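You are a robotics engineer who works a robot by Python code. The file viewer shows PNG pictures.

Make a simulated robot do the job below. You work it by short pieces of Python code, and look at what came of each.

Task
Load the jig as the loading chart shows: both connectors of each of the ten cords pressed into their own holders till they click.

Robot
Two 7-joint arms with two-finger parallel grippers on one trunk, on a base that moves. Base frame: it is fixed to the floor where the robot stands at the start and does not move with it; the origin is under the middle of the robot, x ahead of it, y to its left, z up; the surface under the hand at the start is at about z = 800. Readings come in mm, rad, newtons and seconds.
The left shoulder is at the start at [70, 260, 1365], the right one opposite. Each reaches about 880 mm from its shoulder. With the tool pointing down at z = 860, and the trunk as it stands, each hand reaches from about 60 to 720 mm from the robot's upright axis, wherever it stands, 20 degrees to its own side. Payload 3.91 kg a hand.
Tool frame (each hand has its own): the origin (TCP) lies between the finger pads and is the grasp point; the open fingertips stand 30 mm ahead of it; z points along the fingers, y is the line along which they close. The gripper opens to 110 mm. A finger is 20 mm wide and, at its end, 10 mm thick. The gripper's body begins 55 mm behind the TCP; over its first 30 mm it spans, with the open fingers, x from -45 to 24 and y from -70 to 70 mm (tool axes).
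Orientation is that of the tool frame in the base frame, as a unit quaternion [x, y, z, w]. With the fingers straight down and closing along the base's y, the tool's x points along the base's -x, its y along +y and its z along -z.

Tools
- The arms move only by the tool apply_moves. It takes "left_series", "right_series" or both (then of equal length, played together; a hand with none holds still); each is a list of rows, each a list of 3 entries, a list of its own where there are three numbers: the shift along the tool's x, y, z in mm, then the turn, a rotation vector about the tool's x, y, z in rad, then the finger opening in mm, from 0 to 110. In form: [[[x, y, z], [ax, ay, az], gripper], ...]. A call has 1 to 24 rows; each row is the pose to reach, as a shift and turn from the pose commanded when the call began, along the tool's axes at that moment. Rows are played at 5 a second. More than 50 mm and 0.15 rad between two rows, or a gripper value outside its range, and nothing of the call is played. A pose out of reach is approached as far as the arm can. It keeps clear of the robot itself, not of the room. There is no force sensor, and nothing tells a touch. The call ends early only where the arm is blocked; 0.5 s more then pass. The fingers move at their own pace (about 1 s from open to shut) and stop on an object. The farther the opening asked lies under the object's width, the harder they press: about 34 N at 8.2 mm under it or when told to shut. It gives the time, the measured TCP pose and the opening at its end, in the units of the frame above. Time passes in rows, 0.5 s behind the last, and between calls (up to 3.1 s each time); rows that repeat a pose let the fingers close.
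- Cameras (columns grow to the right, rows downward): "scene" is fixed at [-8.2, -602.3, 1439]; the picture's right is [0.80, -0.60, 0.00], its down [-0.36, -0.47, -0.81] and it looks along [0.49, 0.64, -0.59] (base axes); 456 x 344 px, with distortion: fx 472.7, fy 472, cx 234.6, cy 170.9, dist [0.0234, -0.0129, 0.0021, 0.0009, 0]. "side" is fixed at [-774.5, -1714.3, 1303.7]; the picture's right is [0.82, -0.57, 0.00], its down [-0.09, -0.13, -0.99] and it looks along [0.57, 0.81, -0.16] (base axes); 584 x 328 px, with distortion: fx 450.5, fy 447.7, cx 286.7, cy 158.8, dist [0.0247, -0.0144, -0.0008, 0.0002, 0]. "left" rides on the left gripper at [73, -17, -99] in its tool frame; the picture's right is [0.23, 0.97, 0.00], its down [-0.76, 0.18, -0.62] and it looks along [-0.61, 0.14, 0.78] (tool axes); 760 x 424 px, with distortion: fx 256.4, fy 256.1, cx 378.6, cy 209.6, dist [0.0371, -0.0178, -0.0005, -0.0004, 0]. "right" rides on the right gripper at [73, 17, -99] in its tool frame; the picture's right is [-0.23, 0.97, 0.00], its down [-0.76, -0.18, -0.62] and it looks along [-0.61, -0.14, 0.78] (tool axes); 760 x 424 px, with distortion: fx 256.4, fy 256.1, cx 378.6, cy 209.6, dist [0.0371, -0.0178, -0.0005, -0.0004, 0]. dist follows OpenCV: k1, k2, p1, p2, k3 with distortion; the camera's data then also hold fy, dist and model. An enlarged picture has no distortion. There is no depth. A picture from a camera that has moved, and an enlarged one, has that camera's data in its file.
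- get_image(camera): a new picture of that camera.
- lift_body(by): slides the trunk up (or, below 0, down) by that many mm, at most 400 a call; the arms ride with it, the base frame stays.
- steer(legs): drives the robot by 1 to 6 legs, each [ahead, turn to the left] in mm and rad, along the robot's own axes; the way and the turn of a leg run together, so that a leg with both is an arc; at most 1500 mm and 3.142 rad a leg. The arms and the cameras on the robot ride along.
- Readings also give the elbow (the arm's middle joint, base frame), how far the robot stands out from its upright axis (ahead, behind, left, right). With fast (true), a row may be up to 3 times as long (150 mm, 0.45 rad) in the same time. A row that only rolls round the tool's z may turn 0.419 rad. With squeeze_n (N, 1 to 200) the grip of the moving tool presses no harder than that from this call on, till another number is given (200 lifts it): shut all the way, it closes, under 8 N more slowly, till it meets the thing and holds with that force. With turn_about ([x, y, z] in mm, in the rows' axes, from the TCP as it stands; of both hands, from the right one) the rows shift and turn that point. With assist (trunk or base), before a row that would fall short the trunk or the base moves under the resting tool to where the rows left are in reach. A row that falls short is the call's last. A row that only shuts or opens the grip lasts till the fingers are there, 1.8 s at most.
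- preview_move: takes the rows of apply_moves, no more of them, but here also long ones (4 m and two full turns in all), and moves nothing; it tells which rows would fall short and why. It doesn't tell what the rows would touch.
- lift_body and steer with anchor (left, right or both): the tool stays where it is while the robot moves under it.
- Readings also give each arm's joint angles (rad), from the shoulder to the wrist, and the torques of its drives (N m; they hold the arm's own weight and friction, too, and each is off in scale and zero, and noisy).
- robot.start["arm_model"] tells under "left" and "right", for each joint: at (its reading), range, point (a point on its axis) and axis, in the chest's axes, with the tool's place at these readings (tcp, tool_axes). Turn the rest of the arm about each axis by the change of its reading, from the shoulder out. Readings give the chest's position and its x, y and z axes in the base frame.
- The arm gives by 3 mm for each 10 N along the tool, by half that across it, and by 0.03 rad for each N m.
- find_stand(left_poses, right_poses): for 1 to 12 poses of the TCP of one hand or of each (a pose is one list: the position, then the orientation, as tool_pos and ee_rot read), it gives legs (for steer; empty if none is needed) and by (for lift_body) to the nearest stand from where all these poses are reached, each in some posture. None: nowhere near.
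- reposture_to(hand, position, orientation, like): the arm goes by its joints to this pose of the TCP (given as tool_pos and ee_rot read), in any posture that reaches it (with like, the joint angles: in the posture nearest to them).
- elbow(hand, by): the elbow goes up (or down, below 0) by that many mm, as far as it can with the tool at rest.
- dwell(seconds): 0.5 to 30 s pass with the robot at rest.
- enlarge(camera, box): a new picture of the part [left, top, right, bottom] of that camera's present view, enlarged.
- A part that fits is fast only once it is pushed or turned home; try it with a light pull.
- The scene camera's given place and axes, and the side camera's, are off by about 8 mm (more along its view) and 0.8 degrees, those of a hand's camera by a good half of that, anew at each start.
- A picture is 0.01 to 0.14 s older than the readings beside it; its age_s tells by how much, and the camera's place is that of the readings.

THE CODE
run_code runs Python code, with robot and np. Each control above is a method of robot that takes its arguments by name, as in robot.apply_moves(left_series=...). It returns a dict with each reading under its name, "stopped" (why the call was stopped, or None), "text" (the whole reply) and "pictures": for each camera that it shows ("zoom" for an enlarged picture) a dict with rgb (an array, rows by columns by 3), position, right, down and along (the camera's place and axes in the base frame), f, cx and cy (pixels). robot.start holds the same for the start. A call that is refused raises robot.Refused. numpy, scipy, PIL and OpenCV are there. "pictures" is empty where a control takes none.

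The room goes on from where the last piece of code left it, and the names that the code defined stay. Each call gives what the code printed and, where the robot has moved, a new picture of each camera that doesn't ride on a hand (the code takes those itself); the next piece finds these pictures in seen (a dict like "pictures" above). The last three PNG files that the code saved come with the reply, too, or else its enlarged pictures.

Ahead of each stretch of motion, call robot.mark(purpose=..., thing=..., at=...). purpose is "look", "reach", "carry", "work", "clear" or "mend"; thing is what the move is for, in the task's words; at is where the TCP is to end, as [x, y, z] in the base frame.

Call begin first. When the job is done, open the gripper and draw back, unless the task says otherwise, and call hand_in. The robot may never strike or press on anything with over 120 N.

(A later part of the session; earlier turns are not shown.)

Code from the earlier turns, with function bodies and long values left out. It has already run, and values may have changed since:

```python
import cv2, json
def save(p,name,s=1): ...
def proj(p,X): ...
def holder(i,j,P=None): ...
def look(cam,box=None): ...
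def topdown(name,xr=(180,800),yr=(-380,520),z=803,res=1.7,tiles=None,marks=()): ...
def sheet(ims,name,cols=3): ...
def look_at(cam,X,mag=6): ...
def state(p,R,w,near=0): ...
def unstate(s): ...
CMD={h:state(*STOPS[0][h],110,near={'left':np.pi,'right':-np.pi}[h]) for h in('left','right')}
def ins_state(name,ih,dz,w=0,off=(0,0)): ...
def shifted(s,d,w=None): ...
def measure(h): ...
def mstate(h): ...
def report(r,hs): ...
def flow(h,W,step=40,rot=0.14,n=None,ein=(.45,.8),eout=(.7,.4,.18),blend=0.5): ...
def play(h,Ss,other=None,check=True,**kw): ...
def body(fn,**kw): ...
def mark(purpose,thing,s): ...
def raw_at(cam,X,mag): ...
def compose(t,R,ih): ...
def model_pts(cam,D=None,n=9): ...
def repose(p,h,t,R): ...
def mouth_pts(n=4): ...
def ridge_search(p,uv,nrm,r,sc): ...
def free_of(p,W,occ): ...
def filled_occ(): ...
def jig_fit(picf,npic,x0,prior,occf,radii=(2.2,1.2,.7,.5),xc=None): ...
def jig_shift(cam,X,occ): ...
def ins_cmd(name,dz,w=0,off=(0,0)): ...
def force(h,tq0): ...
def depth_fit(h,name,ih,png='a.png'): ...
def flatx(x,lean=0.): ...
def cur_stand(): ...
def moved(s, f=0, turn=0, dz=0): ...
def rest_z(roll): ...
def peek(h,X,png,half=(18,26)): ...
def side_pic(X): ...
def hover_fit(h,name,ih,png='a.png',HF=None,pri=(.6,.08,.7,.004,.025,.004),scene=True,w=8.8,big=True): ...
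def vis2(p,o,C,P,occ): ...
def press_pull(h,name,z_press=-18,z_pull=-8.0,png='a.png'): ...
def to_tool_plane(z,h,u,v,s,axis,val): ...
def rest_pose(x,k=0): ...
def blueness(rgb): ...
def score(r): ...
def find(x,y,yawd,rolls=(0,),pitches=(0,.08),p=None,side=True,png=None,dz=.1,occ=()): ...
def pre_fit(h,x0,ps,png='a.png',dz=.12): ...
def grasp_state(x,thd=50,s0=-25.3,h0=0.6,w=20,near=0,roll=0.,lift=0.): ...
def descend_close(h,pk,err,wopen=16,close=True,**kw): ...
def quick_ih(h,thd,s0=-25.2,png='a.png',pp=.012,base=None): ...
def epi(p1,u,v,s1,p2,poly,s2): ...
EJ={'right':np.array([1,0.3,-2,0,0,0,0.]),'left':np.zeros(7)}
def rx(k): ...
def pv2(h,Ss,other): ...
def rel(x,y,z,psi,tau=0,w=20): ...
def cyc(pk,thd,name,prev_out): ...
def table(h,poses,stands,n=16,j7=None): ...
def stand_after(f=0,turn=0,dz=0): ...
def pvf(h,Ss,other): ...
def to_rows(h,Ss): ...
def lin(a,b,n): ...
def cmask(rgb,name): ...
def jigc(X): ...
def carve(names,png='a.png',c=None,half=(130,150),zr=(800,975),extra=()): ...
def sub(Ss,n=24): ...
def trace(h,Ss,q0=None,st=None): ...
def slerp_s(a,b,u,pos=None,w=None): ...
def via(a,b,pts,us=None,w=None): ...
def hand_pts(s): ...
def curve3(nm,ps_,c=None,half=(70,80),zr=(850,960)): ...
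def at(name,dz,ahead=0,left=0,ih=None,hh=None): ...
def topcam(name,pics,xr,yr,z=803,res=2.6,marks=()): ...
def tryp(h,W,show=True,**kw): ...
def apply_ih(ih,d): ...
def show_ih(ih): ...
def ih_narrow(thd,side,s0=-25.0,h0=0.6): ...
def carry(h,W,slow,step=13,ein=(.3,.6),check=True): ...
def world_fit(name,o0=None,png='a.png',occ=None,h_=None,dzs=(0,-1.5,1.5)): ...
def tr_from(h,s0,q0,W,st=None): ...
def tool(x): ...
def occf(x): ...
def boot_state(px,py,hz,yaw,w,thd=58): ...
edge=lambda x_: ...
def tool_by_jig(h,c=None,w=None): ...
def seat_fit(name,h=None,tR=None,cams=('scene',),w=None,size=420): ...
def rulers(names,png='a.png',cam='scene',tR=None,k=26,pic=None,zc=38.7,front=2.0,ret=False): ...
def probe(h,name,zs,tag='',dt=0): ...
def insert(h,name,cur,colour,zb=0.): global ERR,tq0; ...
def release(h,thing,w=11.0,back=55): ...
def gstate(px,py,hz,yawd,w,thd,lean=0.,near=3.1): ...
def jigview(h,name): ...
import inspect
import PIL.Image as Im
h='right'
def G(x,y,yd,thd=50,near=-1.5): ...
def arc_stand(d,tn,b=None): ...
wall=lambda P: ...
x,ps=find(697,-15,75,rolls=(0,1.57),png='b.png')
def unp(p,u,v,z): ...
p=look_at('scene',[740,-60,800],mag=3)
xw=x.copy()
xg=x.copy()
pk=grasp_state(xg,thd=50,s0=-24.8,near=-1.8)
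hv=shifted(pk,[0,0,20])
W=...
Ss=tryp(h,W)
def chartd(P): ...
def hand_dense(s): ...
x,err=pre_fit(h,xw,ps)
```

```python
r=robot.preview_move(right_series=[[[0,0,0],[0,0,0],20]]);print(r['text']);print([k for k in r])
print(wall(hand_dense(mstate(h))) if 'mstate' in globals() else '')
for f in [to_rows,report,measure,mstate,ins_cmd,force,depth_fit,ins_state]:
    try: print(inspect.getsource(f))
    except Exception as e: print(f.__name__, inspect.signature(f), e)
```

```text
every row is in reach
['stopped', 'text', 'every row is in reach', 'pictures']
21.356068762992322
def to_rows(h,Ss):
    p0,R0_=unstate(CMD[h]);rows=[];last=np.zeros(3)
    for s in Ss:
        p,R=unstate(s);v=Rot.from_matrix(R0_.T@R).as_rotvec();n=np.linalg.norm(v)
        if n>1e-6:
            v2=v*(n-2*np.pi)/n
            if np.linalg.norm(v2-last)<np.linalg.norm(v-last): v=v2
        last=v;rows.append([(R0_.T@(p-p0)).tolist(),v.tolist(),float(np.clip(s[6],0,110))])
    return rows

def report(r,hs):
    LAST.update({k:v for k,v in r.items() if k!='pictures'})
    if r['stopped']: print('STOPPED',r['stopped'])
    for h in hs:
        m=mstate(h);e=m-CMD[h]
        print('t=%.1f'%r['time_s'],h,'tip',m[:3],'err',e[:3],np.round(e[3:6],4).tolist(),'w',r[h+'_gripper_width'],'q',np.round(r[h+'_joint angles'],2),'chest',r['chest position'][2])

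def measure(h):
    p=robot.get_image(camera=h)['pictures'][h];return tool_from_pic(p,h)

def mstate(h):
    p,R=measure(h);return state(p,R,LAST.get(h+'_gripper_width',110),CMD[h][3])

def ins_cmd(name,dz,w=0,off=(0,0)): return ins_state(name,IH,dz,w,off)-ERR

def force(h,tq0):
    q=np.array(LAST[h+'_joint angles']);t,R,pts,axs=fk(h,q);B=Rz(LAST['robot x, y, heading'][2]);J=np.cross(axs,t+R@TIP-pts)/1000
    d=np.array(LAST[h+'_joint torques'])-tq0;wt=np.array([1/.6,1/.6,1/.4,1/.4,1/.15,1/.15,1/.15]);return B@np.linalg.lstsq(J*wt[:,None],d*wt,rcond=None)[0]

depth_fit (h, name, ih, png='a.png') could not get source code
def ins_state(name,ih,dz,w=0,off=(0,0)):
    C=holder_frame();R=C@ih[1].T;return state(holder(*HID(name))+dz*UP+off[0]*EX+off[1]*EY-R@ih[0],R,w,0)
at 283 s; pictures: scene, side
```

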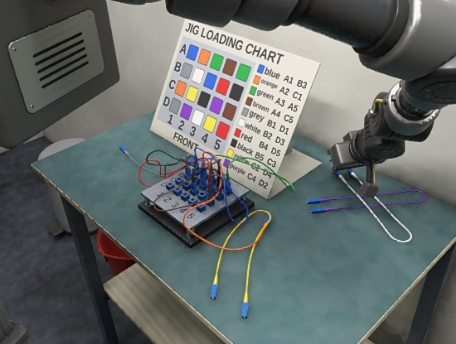

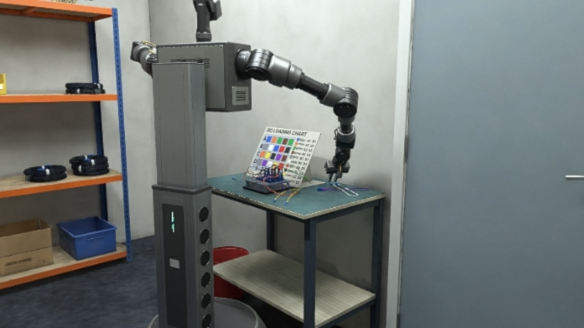

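```python
def resync(h,err):
    CMD[h]=CMD[h]+np.r_[err[:6],0]
resync(h,err);err=np.zeros(7)
xg=x.copy();xg[2]-=np.radians(3)
pk=grasp_state(xg,thd=50,s0=-24.8,near=-1.8)
r=descend_close(h,pk,err)
GW=8.8
IH=quick_ih(h,50,png='a.png')
```

```text
t=285.3 right tip [689.03 -32.53 805.46] err [-0.15  1.65 -1.83] [0.0033, -0.0014, 0.0033] w 7.8 q [ 0.97  0.83 -1.88  1.18 -0.08  0.14  1.22] chest 1377.9
in hand [61] 0.47 slant 49.70 deg, finger corner s -24.70 h 0.88, nose y 0.18, yaw 0.37 roll -0.00
at 285 s; pictures: scene, side, a.png
```

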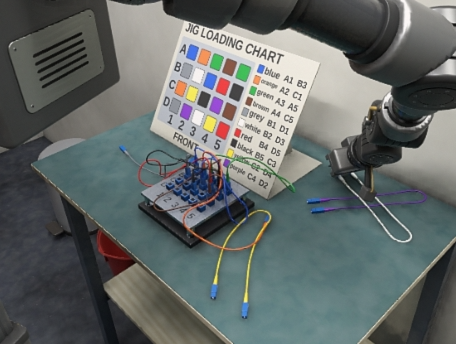

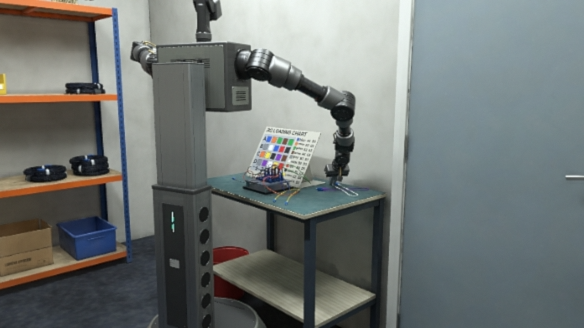

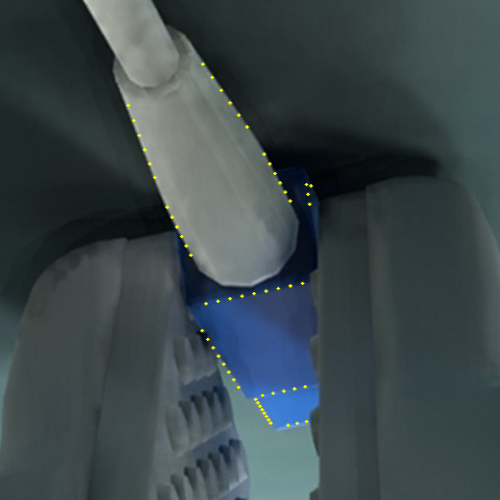

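```python
a=CMD[h].copy()
W=[shifted(a,[-2,-2,30]),np.array([655,-80,915,-1.55,-0.45,0,0]),np.array([590,-115,990,-0.7,0.1,0,0])]
Ss=tryp(h,W,ein=(.3,.6))
print([ (round(chartd(hand_dense(s))),round(wall(hand_dense(s)))) for s in Ss])
T=trace(h,Ss)
for back in(280,320):
    st=stand_after(-back);b=cur_stand();s0=W[-1].copy();s0[:2]+=np.array(st[:2])-b[:2]
    W2=[np.array([315,-60,1000,-0.1,0.6,0,0]),at('B2',75,-70),at('B2',12,-62),at('B2',5,-30),at('B2',5)]
    S2,T2=tr_from(h,s0,T[-1,:7],W2,st);print(back,np.round(st));print(np.round(np.c_[np.array(S2)[:,:5],T2][::3],2))
```

```text
14 ok q3 max -1.88 j5 min -1.06 j6 min -0.14 j2 min 0.82 end [ 1.77  0.82 -2.28  1.94 -1.06 -0.14  0.66]
[(57, 18), (54, 20), (63, 24), (78, 31), (88, 39), (89, 48), (85, 50), (74, 56), (60, 66), (51, 73), (53, 81), (62, 87), (68, 91), (71, 93)]
280 [-247. -115.    0. 1378.]
[[ 340.33 -235.81  990.45   -0.67    0.12    1.77    0.79   -2.27    1.95   -1.07   -0.16    0.68    0.  ]
 [ 332.91 -183.9   993.09   -0.5     0.26    1.75    0.58   -2.27    1.99   -1.14   -0.28    0.77    0.  ]
 [ 325.49 -126.72  993.95   -0.33    0.41    1.72    0.36   -2.28    1.99   -1.23   -0.4     0.86    0.  ]
 [ 319.22  -68.04  991.13   -0.16    0.56    1.68    0.15   -2.3     1.94   -1.31   -0.51    0.92    0.  ]
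 [ 315.33   -9.07  981.63   -0.02    0.7     1.63   -0.03   -2.33    1.83   -1.35   -0.61    0.92    0.  ]
 [ 315.44   46.31  960.19    0.08    0.81    1.55   -0.17   -2.38    1.64   -1.34   -0.69    0.85    0.  ]
 [ 319.82   78.38  915.63    0.13    0.87    1.43   -0.25   -2.46    1.41   -1.23   -0.76    0.71    0.  ]
 [ 359.68   83.57  883.06    0.13    0.87    1.37   -0.23   -2.54    1.23   -1.01   -0.72    0.5     0.  ]
 [ 384.44   86.79  882.69    0.13    0.87    1.37   -0.21   -2.56    1.16   -0.93   -0.67    0.42    0.  ]]
320 [-282. -133.    0. 1378.]
[[ 306.38 -254.14  990.41   -0.68    0.12    1.77    0.79   -2.27    1.94   -1.07   -0.16    0.67    0.  ]
 [ 308.7  -201.59  992.89   -0.52    0.25    1.75    0.59   -2.27    1.94   -1.13   -0.25    0.73    0.  ]
 [ 311.06 -144.02  994.02   -0.36    0.39    1.73    0.39   -2.27    1.91   -1.19   -0.35    0.77    0.  ]
 [ 313.14  -85.28  992.22   -0.2     0.53    1.7     0.2    -2.28    1.84   -1.23   -0.45    0.77    0.  ]
 [ 314.65  -26.23  985.27   -0.05    0.66    1.65    0.04   -2.31    1.73   -1.26   -0.55    0.74    0.  ]
 [ 315.13   30.22  968.11    0.05    0.78    1.58   -0.1    -2.36    1.56   -1.24   -0.64    0.68    0.  ]
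 [ 317.58   75.38  933.34    0.13    0.86    1.47   -0.21   -2.43    1.35   -1.14   -0.71    0.56    0.  ]
 [ 341.02   81.14  885.72    0.13    0.87    1.36   -0.22   -2.52    1.13   -0.96   -0.68    0.4     0.  ]
 [ 380.99   86.35  882.69    0.13    0.87    1.35   -0.21   -2.56    0.99   -0.84   -0.59    0.27    0.  ]]
at 285 s; pictures: scene, side
```

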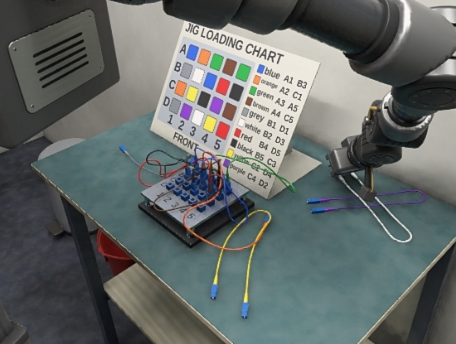

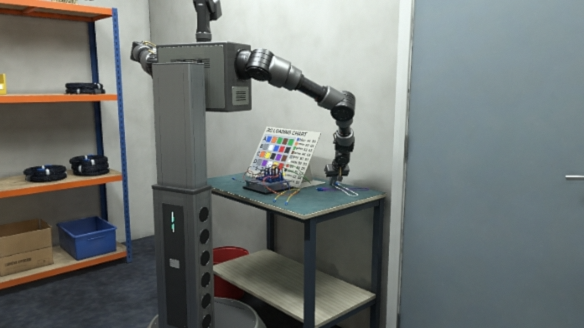

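```python
mark('carry','white connector to B2',at('B2',5))
r=play(h,Ss)
p0=look('scene')
r=body(robot.steer,legs=[[-290,0]])
print(np.round(CMD[h],3),np.round(mstate(h)-CMD[h],3))
p=look_at('scene',[560,-140,830],mag=2)
sheet([cv2.resize(p0['rgb'],(760,573),interpolation=cv2.INTER_CUBIC),cv2.resize(p['rgb'],(760,573),interpolation=cv2.INTER_CUBIC)],'a.png')
save(look('right'),'b.png',2)
```

```text
t=288.6 right tip [ 588.67 -115.21  989.83] err [-1.33 -0.21 -0.17] [-0.0002, 0.0039, 0.0059] w 7.8 q [ 1.71  0.85 -2.17  1.94 -1.13 -0.17  0.65] chest 1379.2
base [-259.8, -122.4, 0.485] chest [-258.5, -121.3, 1380.0] None
[ 331.46 -245.28  990.12   -0.69    0.1     0.      0.  ] [-0.05  0.62 -0.35 -0.    0.01  0.01  7.8 ]
at 295 s; pictures: scene, side, a.png, b.png
```

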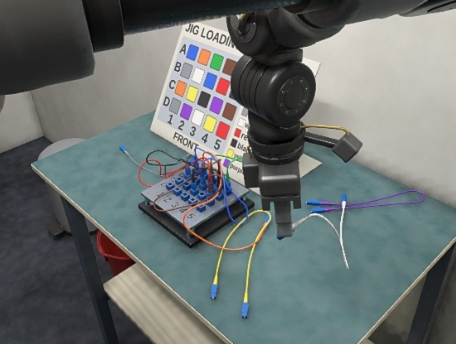

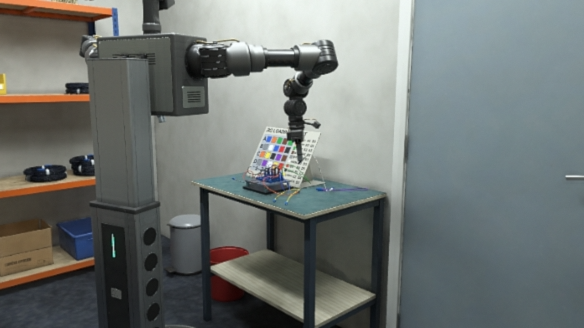

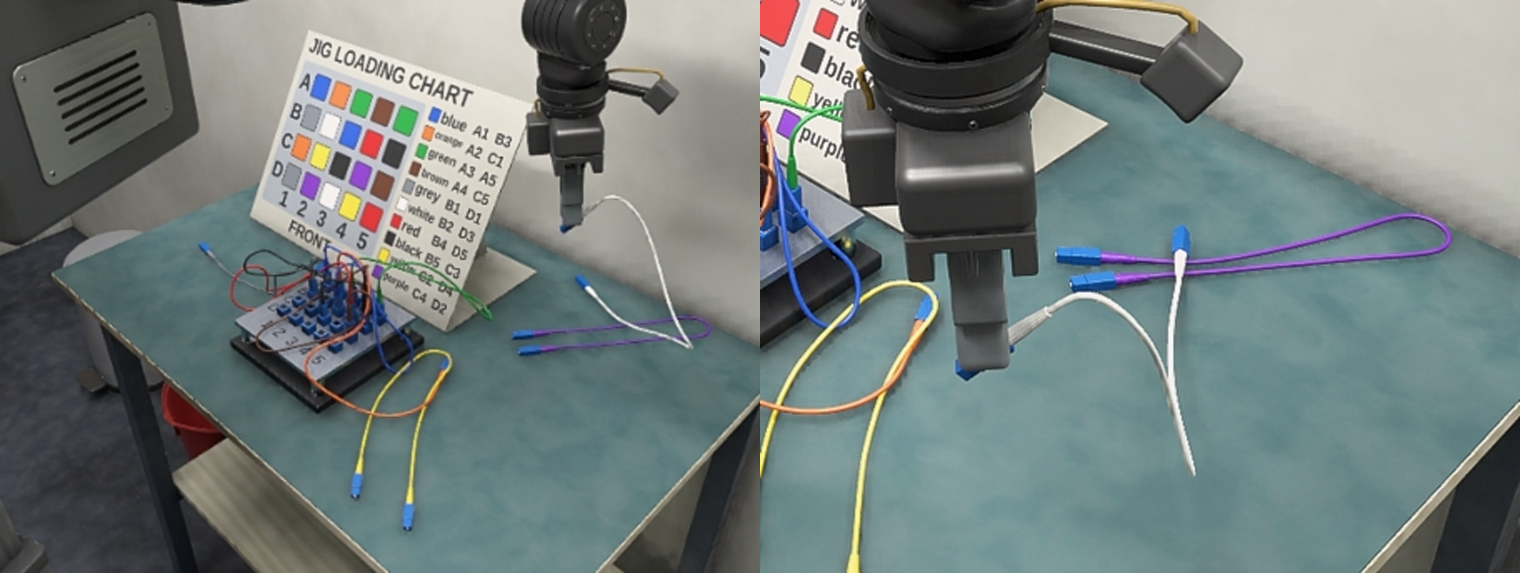

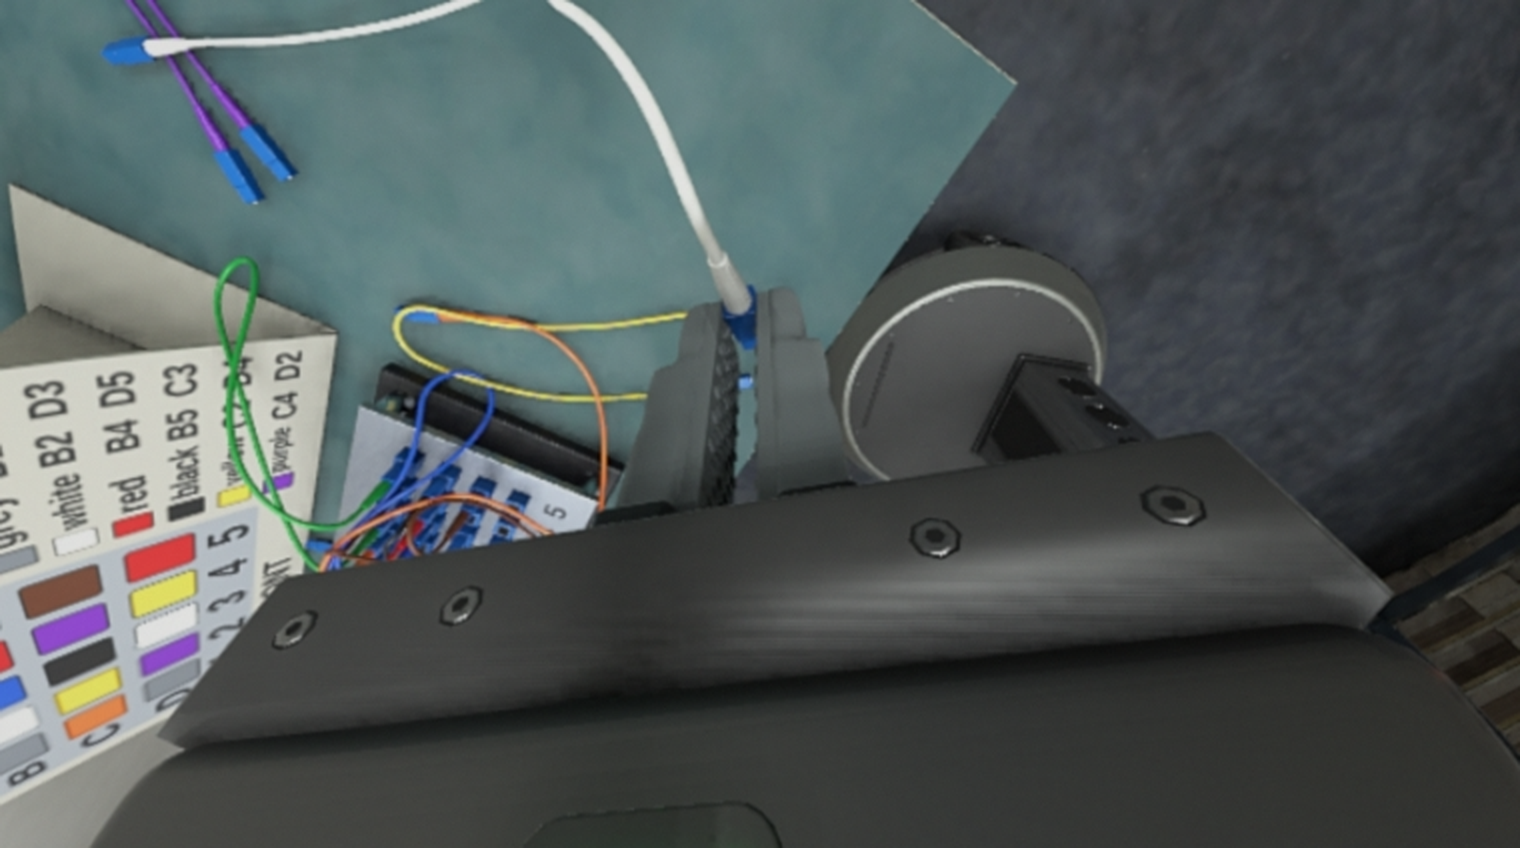

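```python
p2=look_at('side',[500,-180,880],mag=4);Im.fromarray(p2['rgb']).resize((1168,656),Im.LANCZOS).save('a.png')
def tri(pa,ua,pb,ub):
    A=np.zeros((3,3));b_=np.zeros(3)
    for p_,u in((pa,ua),(pb,ub)):
        d=p_['along']+p_['right']*(u[0]-p_['cx'])/p_['f']+p_['down']*(u[1]-p_['cy'])/p_['f'];d/=np.linalg.norm(d);M=np.eye(3)-np.outer(d,d);A+=M;b_+=M@p_['position']
    return np.linalg.solve(A,b_)
s=456/760
print(unp(p,(1181-760)*s,228*s,806),unp(p,(1193-760)*s,473*s,801))
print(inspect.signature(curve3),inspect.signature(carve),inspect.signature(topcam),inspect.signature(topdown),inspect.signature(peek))
```

```text
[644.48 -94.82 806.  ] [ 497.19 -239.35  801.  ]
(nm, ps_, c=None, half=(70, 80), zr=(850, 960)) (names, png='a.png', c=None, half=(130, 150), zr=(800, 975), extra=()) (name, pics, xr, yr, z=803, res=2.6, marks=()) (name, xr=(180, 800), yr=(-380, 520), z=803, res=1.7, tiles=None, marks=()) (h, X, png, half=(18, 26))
at 295 s; pictures: a.png
```

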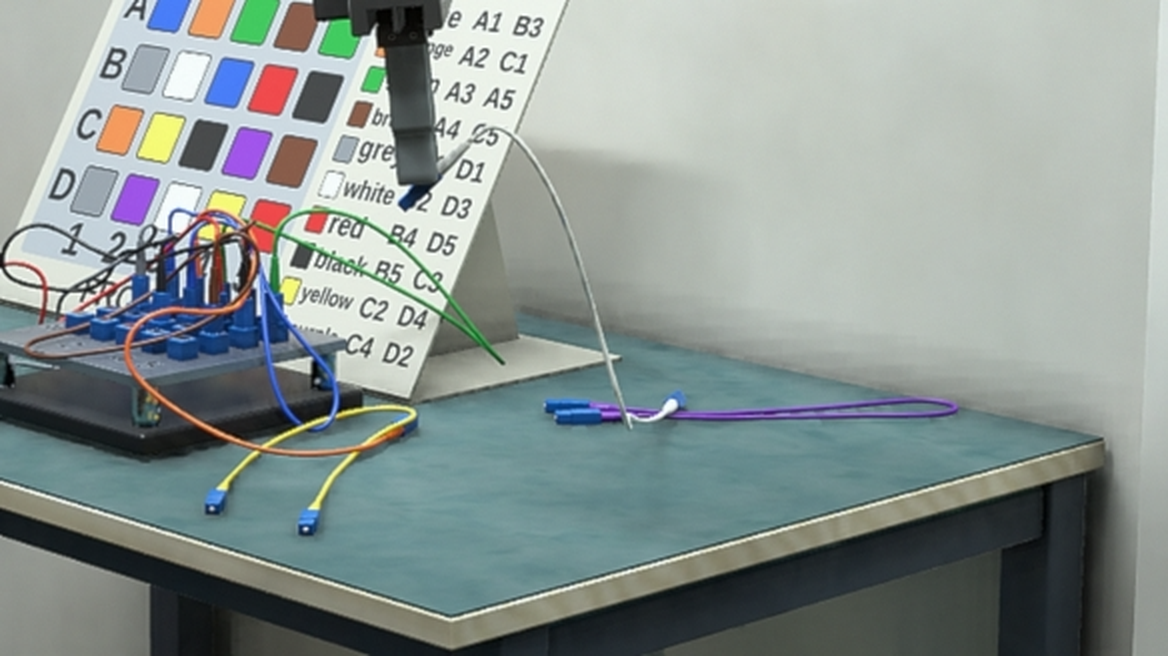

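```python
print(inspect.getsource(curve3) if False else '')
try:
    r=carve(['brown','black','red','orange'],'a.png',c=None,half=(100,90),zr=(845,960))
except Exception as e: print(e)
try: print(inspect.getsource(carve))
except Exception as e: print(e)
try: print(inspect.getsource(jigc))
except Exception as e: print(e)
```

```text
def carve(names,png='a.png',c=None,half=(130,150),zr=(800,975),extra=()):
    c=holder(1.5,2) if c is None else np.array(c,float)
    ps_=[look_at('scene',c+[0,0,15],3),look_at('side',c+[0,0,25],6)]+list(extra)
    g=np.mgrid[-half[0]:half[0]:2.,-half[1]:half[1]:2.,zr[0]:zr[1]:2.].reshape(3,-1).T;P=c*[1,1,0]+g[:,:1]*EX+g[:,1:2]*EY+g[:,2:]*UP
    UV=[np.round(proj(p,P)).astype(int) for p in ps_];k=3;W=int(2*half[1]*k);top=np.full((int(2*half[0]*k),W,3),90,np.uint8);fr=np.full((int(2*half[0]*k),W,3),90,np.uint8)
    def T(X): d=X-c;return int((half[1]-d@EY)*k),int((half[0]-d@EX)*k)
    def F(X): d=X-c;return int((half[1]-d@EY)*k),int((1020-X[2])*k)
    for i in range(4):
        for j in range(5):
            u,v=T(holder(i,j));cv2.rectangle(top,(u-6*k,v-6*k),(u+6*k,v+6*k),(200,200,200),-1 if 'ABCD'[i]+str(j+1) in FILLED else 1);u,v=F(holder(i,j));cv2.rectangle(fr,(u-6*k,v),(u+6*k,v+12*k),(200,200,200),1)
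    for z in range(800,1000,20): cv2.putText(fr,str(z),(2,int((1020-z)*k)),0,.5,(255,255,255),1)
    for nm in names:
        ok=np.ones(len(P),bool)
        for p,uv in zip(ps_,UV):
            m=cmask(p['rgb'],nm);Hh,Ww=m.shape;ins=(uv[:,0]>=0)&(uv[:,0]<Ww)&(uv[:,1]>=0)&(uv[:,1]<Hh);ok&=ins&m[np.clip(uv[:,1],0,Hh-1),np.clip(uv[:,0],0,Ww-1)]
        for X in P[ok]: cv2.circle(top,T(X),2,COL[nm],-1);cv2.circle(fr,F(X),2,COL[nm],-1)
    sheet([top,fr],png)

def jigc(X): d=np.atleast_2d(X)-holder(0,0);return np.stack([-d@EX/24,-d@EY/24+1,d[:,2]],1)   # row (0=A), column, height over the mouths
at 295 s; pictures: a.png
```

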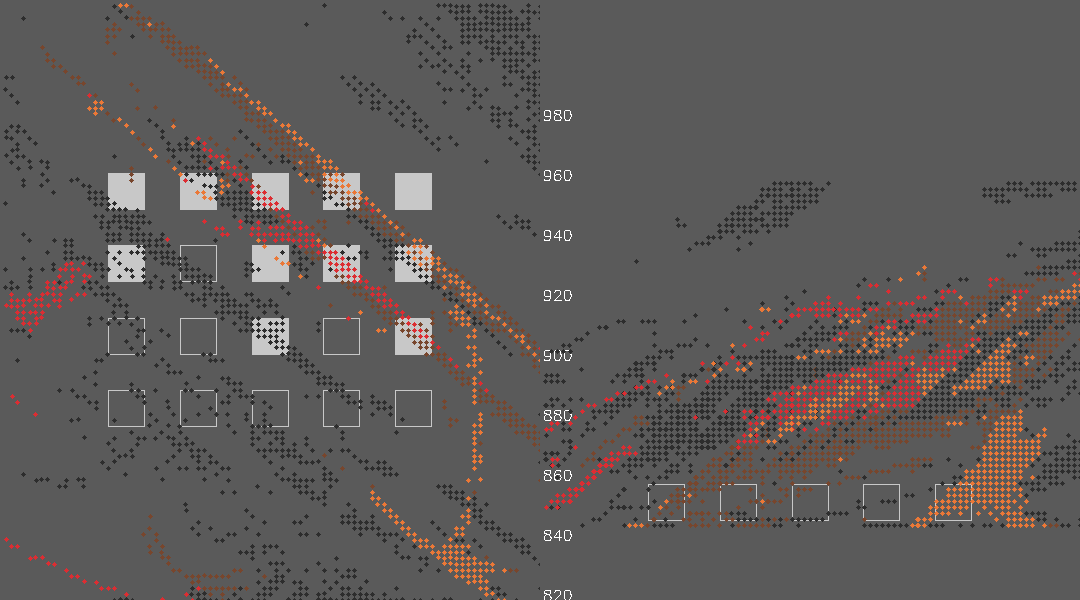

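```python
EJ['right']=[0,0,0]
W=[np.array([255,-305,1005,-0.55,0.2,0,0]),np.array([228,-260,1012,-0.42,0.3,0,0]),np.array([262,-70,1010,-0.1,0.6,0,0]),at('B2',62,-66)]
Ss=tryp(h,W,ein=(.3,.6))
T=trace(h,Ss);print(np.round(T[::3],2))
```

```text
16 ok q3 max -2.18 j5 min -1.47 j6 min -0.76 j2 min -0.20 end [ 1.46 -0.2  -2.39  1.43 -1.25 -0.76  0.66]
[[ 1.71  0.86 -2.18  1.97 -1.14 -0.19  0.65  0.  ]
 [ 1.74  0.84 -2.26  2.39 -1.29 -0.47  0.92  0.  ]
 [ 1.69  0.34 -2.25  2.34 -1.45 -0.52  1.25  0.  ]
 [ 1.65  0.04 -2.28  2.05 -1.47 -0.56  1.14  0.  ]
 [ 1.52 -0.14 -2.34  1.63 -1.36 -0.71  0.83  0.  ]
 [ 1.46 -0.2  -2.39  1.43 -1.25 -0.76  0.66  0.  ]]
at 295 s; pictures: scene, side
```

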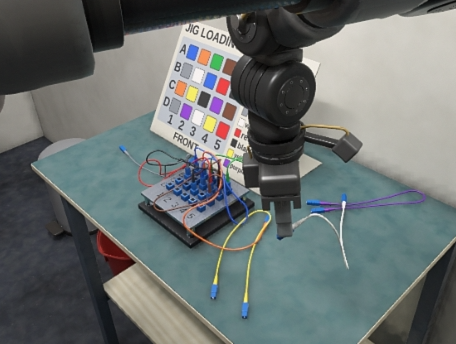

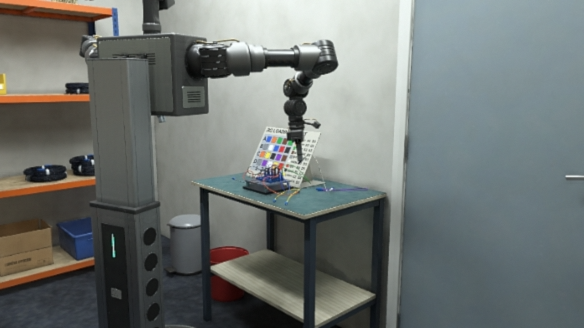

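```python
W=[np.array([255,-305,995,-0.62,0.05,0,0]),np.array([230,-260,1000,-0.5,0.08,0,0]),np.array([272,-70,1000,-0.12,0.5,0,0]),at('B2',62,-66)]
Ss=tryp(h,W,ein=(.3,.6))
r=play(h,Ss)
p=look_at('scene',[500,-80,830],mag=2);save(p,'a.png',2)
save(look('right'),'b.png',2)
```

```text
15 ok q3 max -2.17 j5 min -1.40 j6 min -0.78 j2 min -0.19 end [ 1.45 -0.19 -2.36  1.42 -1.26 -0.78  0.64]
t=298.3 right tip [321.13  81.08 939.02] err [1.14 2.51 1.34] [-0.007, 0.0061, 0.0] w 7.8 q [ 1.43 -0.18 -2.34  1.41 -1.29 -0.8   0.64] chest 1381.4
at 298 s; pictures: scene, side, a.png, b.png
```

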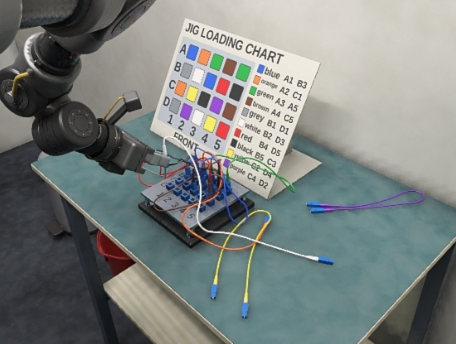

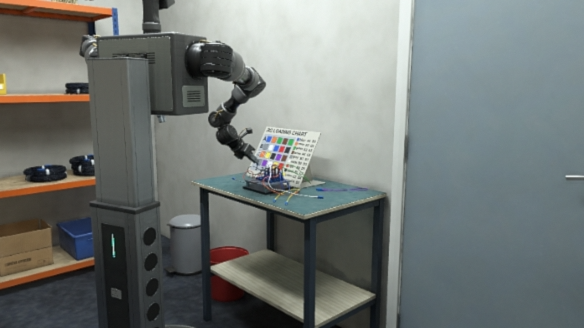

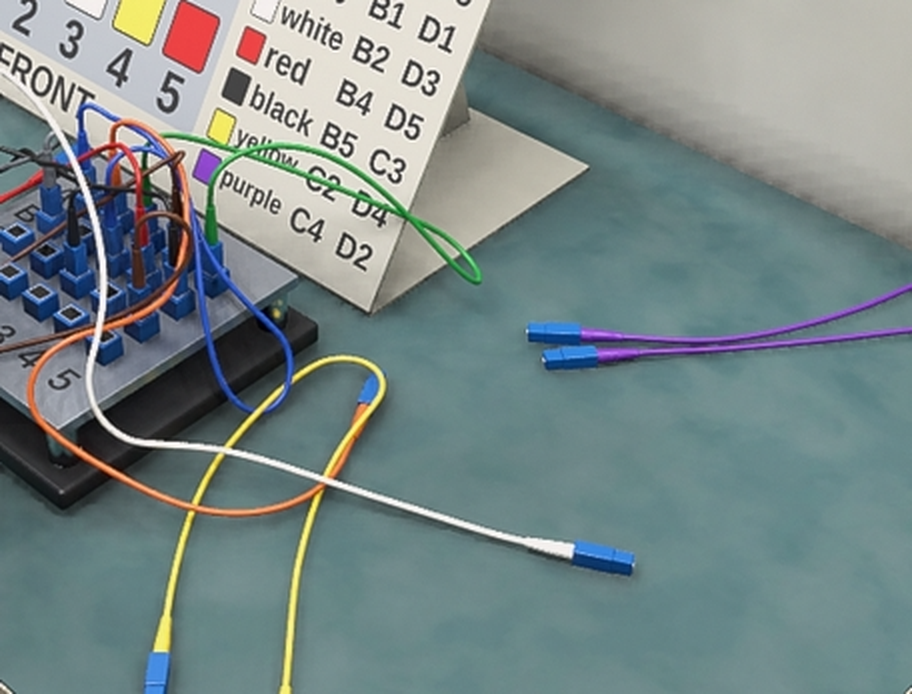

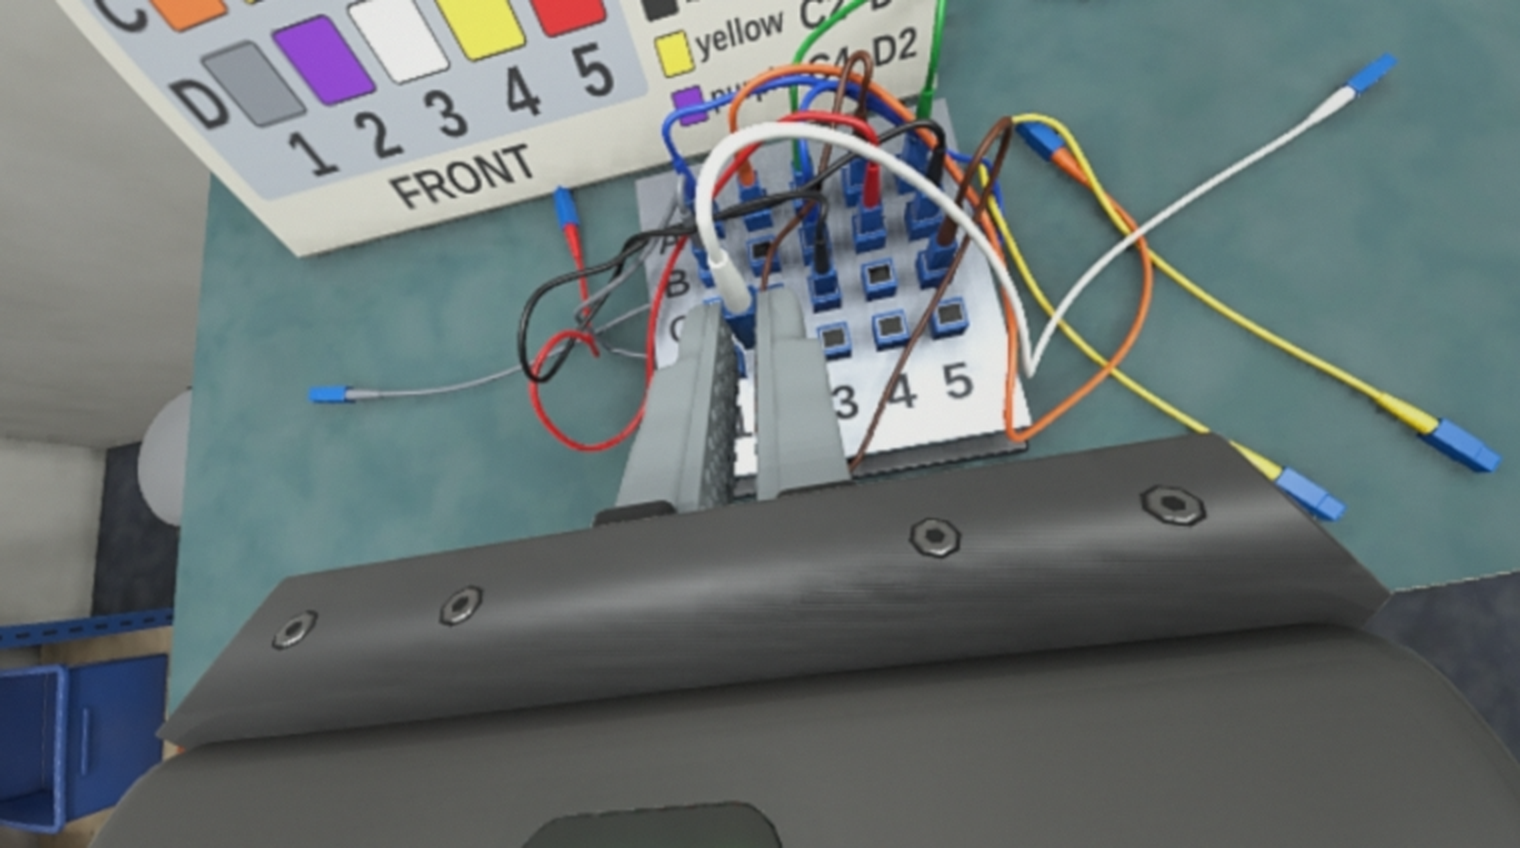

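```python
pS=look_at('scene',holder(1.8,1.2)+[0,0,20],5);t0,R0_=measure(h);pH=repose(raw_at(h,holder(1.5,1.3)+[0,0,15],4),h,t0,R0_)
sheet([cv2.resize(pS['rgb'],None,fx=1.7,fy=1.7,interpolation=cv2.INTER_CUBIC)[:560],cv2.resize(pH['rgb'],None,fx=1.4,fy=1.4,interpolation=cv2.INTER_CUBIC)[:560,130:930]],'a.png')
```

```text
at 298 s; pictures: a.png
```

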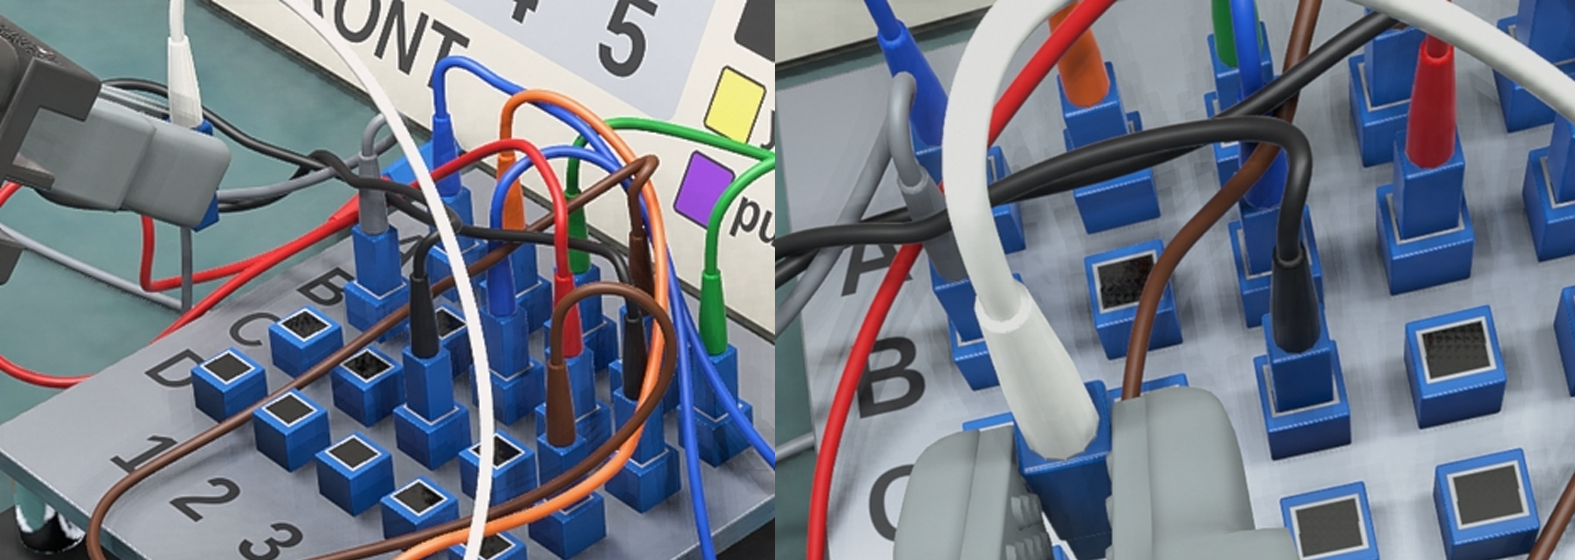

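```python
(tj,Rj),bj=tool_by_jig(h);print(np.round(bj[0],3),bj[1],bj[2])
pH=repose(raw_at(h,holder(1.5,1.3)+[0,0,15],3),h,tj,Rj)
J=curve3('brown',[pS,pH]);J=J[(J[:,1]<3.6)]
for r0 in np.arange(0.75,4.2,.25):
    k=abs(J[:,0]-r0)<.06
    if k.any(): print('brown row %.2f'%r0,np.round(np.percentile(J[k,1],[10,50,90]),2),np.round(np.percentile(J[k,2],[10,50,90])))
s=1.7
def Hpx(u,v): return ((u-775+130)/1.4,v/1.4)
pH4=repose(raw_at(h,holder(1.5,1.3)+[0,0,15],4),h,tj,Rj)
def tri_curve(pa,ca,pb,cb):
    cb=np.array(cb,float);tt=np.linspace(0,len(cb)-1,300);cb=np.c_[np.interp(tt,range(len(cb)),cb[:,0]),np.interp(tt,range(len(cb)),cb[:,1])];o=[]
    for u in ca:
        X=np.array([tri(pa,u,pb,v) for v in cb]);e=np.linalg.norm(proj(pa,X)-u,axis=1);k=e.argmin();o.append(np.r_[jigc(X[k])[0],e[k]])
    return np.array(o)
print(np.round(tri_curve(pH4,[Hpx(*q) for q in[(1270,125),(1200,125),(1130,138),(1060,163),(1000,190),(920,225)]],pS,[(u/s,v/s) for u,v in[(422,265),(432,235),(455,225),(440,208),(400,190),(360,183),(335,162),(315,157)]]),2))
```

```text
[-0.97 -1.4   0.07 -0.   -0.    0.  ] [66] 0.3615183782672665
brown row 0.75 [3.33 3.37 3.4 ] [41. 42. 43.]
brown row 1.00 [3.13 3.17 3.2 ] [36. 36. 37.]
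brown row 1.25 [2.42 2.87 3.  ] [20. 29. 32.]
brown row 1.50 [2.07 2.08 2.12] [10. 11. 12.]
brown row 1.75 [1.96 2.04 2.08] [ 7.  9. 11.]
brown row 2.00 [1.96 1.96 1.96] [6. 6. 6.]
[[ 1.67  3.02 54.46  0.53]
 [ 1.39  2.67 47.4   2.99]
 [ 1.1   2.28 38.96  0.82]
 [ 1.08  1.86 37.09  0.  ]
 [ 0.45  1.32 12.09  0.11]
 [ 1.07  0.93 30.33  0.02]]
at 298 s; pictures: 2253_zoom.png, 2255_zoom.png, 2257_zoom.png
```

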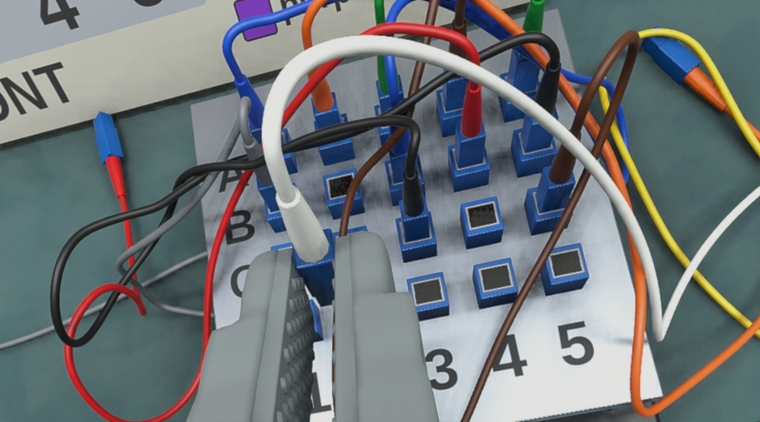

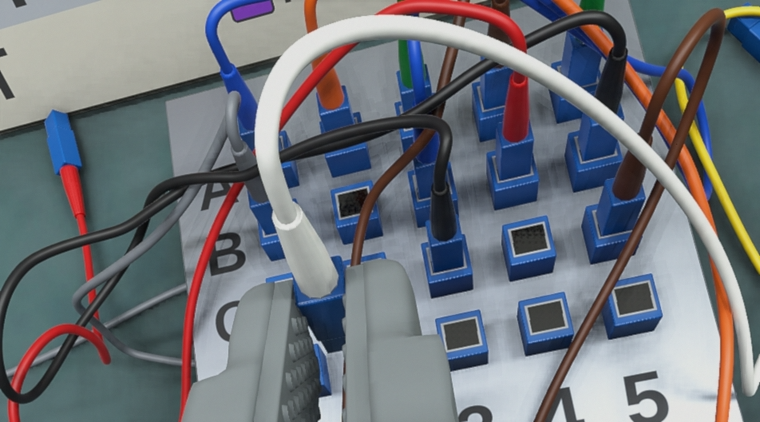

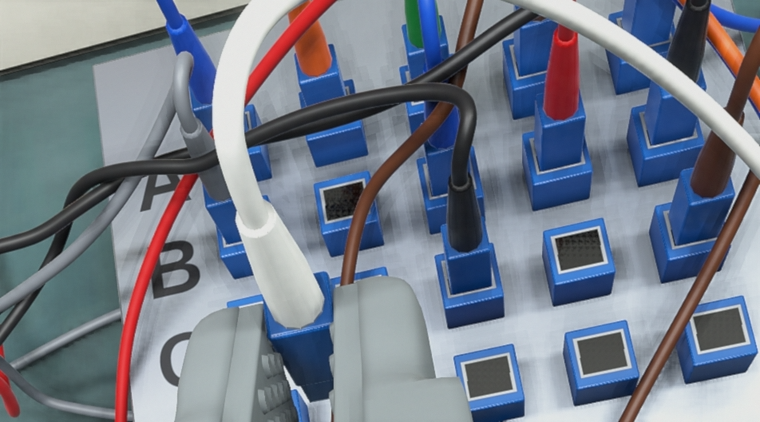

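```python
e=state(tj,Rj,0,CMD[h][3])-CMD[h];EJ['right']=e[:3].tolist();print(e)
W=[at('B2',52,-24),at('B2',36,-17),at('B2',19,-16),at('B2',15,-4),at('B2',10,0),at('B2',5.5)]
Ss=flow(h,W,step=13,ein=(.5,),eout=(.7,.45,.25));print(len(Ss));print(np.round(jigc(np.array([compose(*unstate(s+np.r_[e[:3],0,0,0,0]),IH)[0] for s in Ss])),2))
r=play(h,Ss)
IH,cur=hover_fit(h,'B2',IH)
```

```text
[ 0.17  1.11  1.4  -0.01  0.01 -0.    0.  ]
10
[[ 3.49  1.96 61.78]
 [ 3.    1.97 58.39]
 [ 2.51  1.99 54.36]
 [ 2.06  2.   48.94]
 [ 1.78  2.   39.06]
 [ 1.69  2.   27.  ]
 [ 1.43  2.   17.14]
 [ 1.12  2.   13.3 ]
 [ 1.    2.    8.57]
 [ 1.    2.    5.5 ]]
t=300.8 right tip [387.03  85.64 882.27] err [ 1.76 -0.34  2.49] [0.0004, 0.0073, -0.0009] w 7.8 q [ 1.26 -0.03 -2.18  1.11 -0.91 -0.91  0.02] chest 1379.9
tool corr [-0.89 -0.78  0.13] [-0.0004, -0.0001, 0.0021] [23, 3] 0.39
in hand d [-0.3  -0.09  0.03] [-0.001, -0.024, -0.011] depth 0.79 [57, 43, 46] 0.37 slant 51.09 deg, finger corner s -24.48 h 0.96, nose y -0.12, yaw -0.23 roll 0.06
NOSE from B2 ahead 0.30 left -1.93 up 6.31 | tilt about ahead 0.009 left 0.017 up 0.004
at 301 s; pictures: scene, side, a.png, b.png
```

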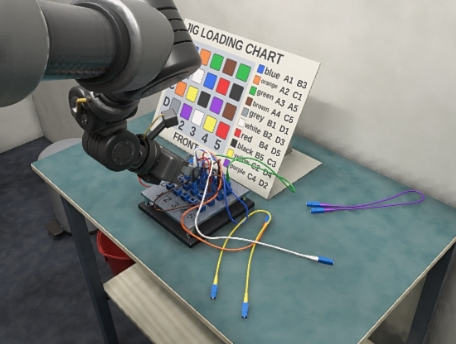

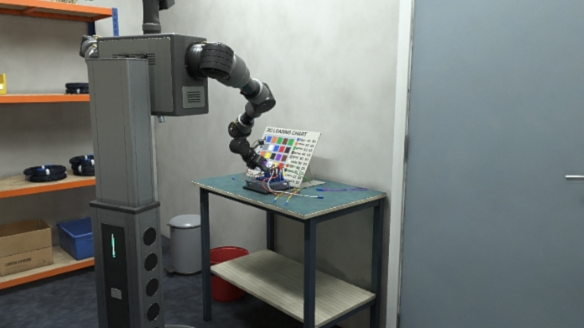

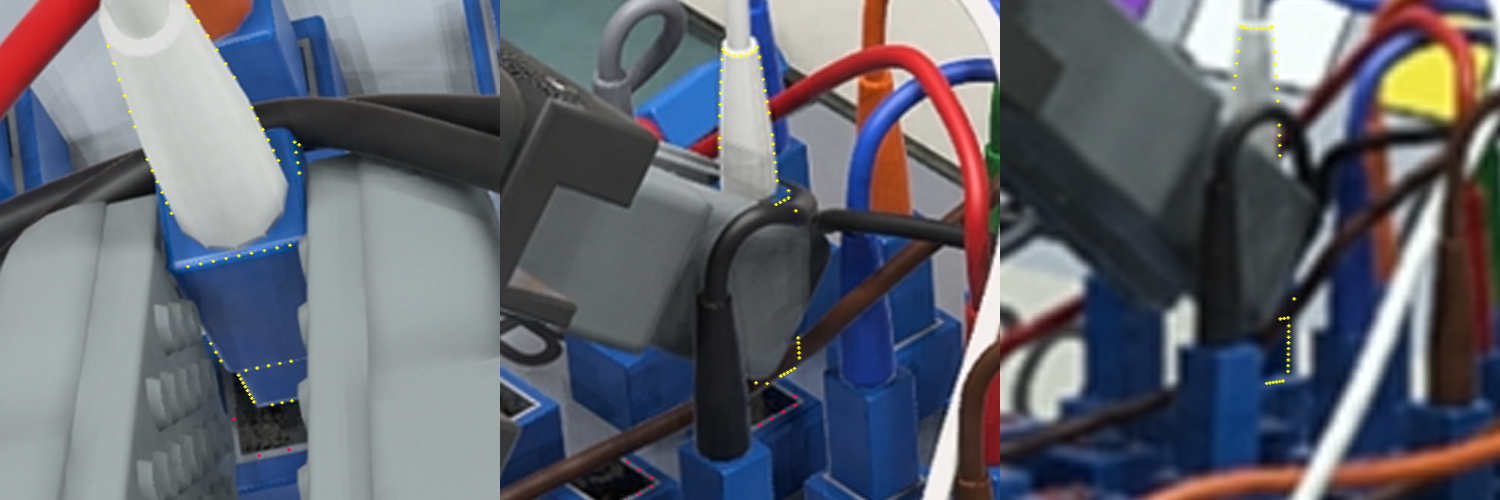

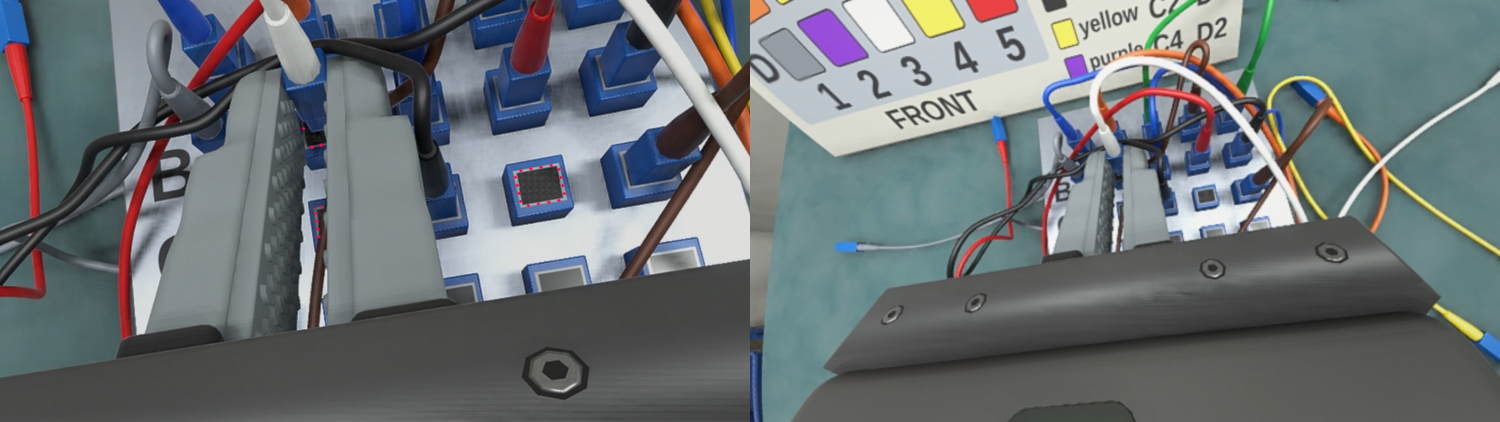

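```python
ok=insert(h,'B2',cur,'white');print(ok)
rulers(['A2','B1','B2','B3','C3'],'c.png')
```

```text
t=302.2 right tip [386.29  87.3  872.23] err [ 1.87 -0.68  3.31] [-0.0062, 0.0159, 0.0014] w 7.8 q [ 1.23 -0.06 -2.2   1.05 -0.89 -0.92  0.01] chest 1379.0
force [-1.3   0.54 -3.43]
nose from B2 ahead -0.04 left 0.05 up -2.52 | tilt 0.003 -0.009 -0.009 [25, 1] 0.29 lag [-0.19  0.    1.95]
t=304.3 right tip [385.84  88.14 866.51] err [1.42 0.16 0.69] [-0.0064, 0.003, 0.0012] w 7.8 q [ 1.22 -0.06 -2.2   1.03 -0.87 -0.9  -0.01] chest 1379.0
force [-1.3   1.38  5.63]
nose from B2 ahead -0.12 left 0.09 up -9.74 | tilt 0.002 0.005 -0.007 [30, 2] 0.24 lag [-0.05  0.07 -2.13]
False
at 304 s; pictures: scene, side, b.png, a.png, c.png
```

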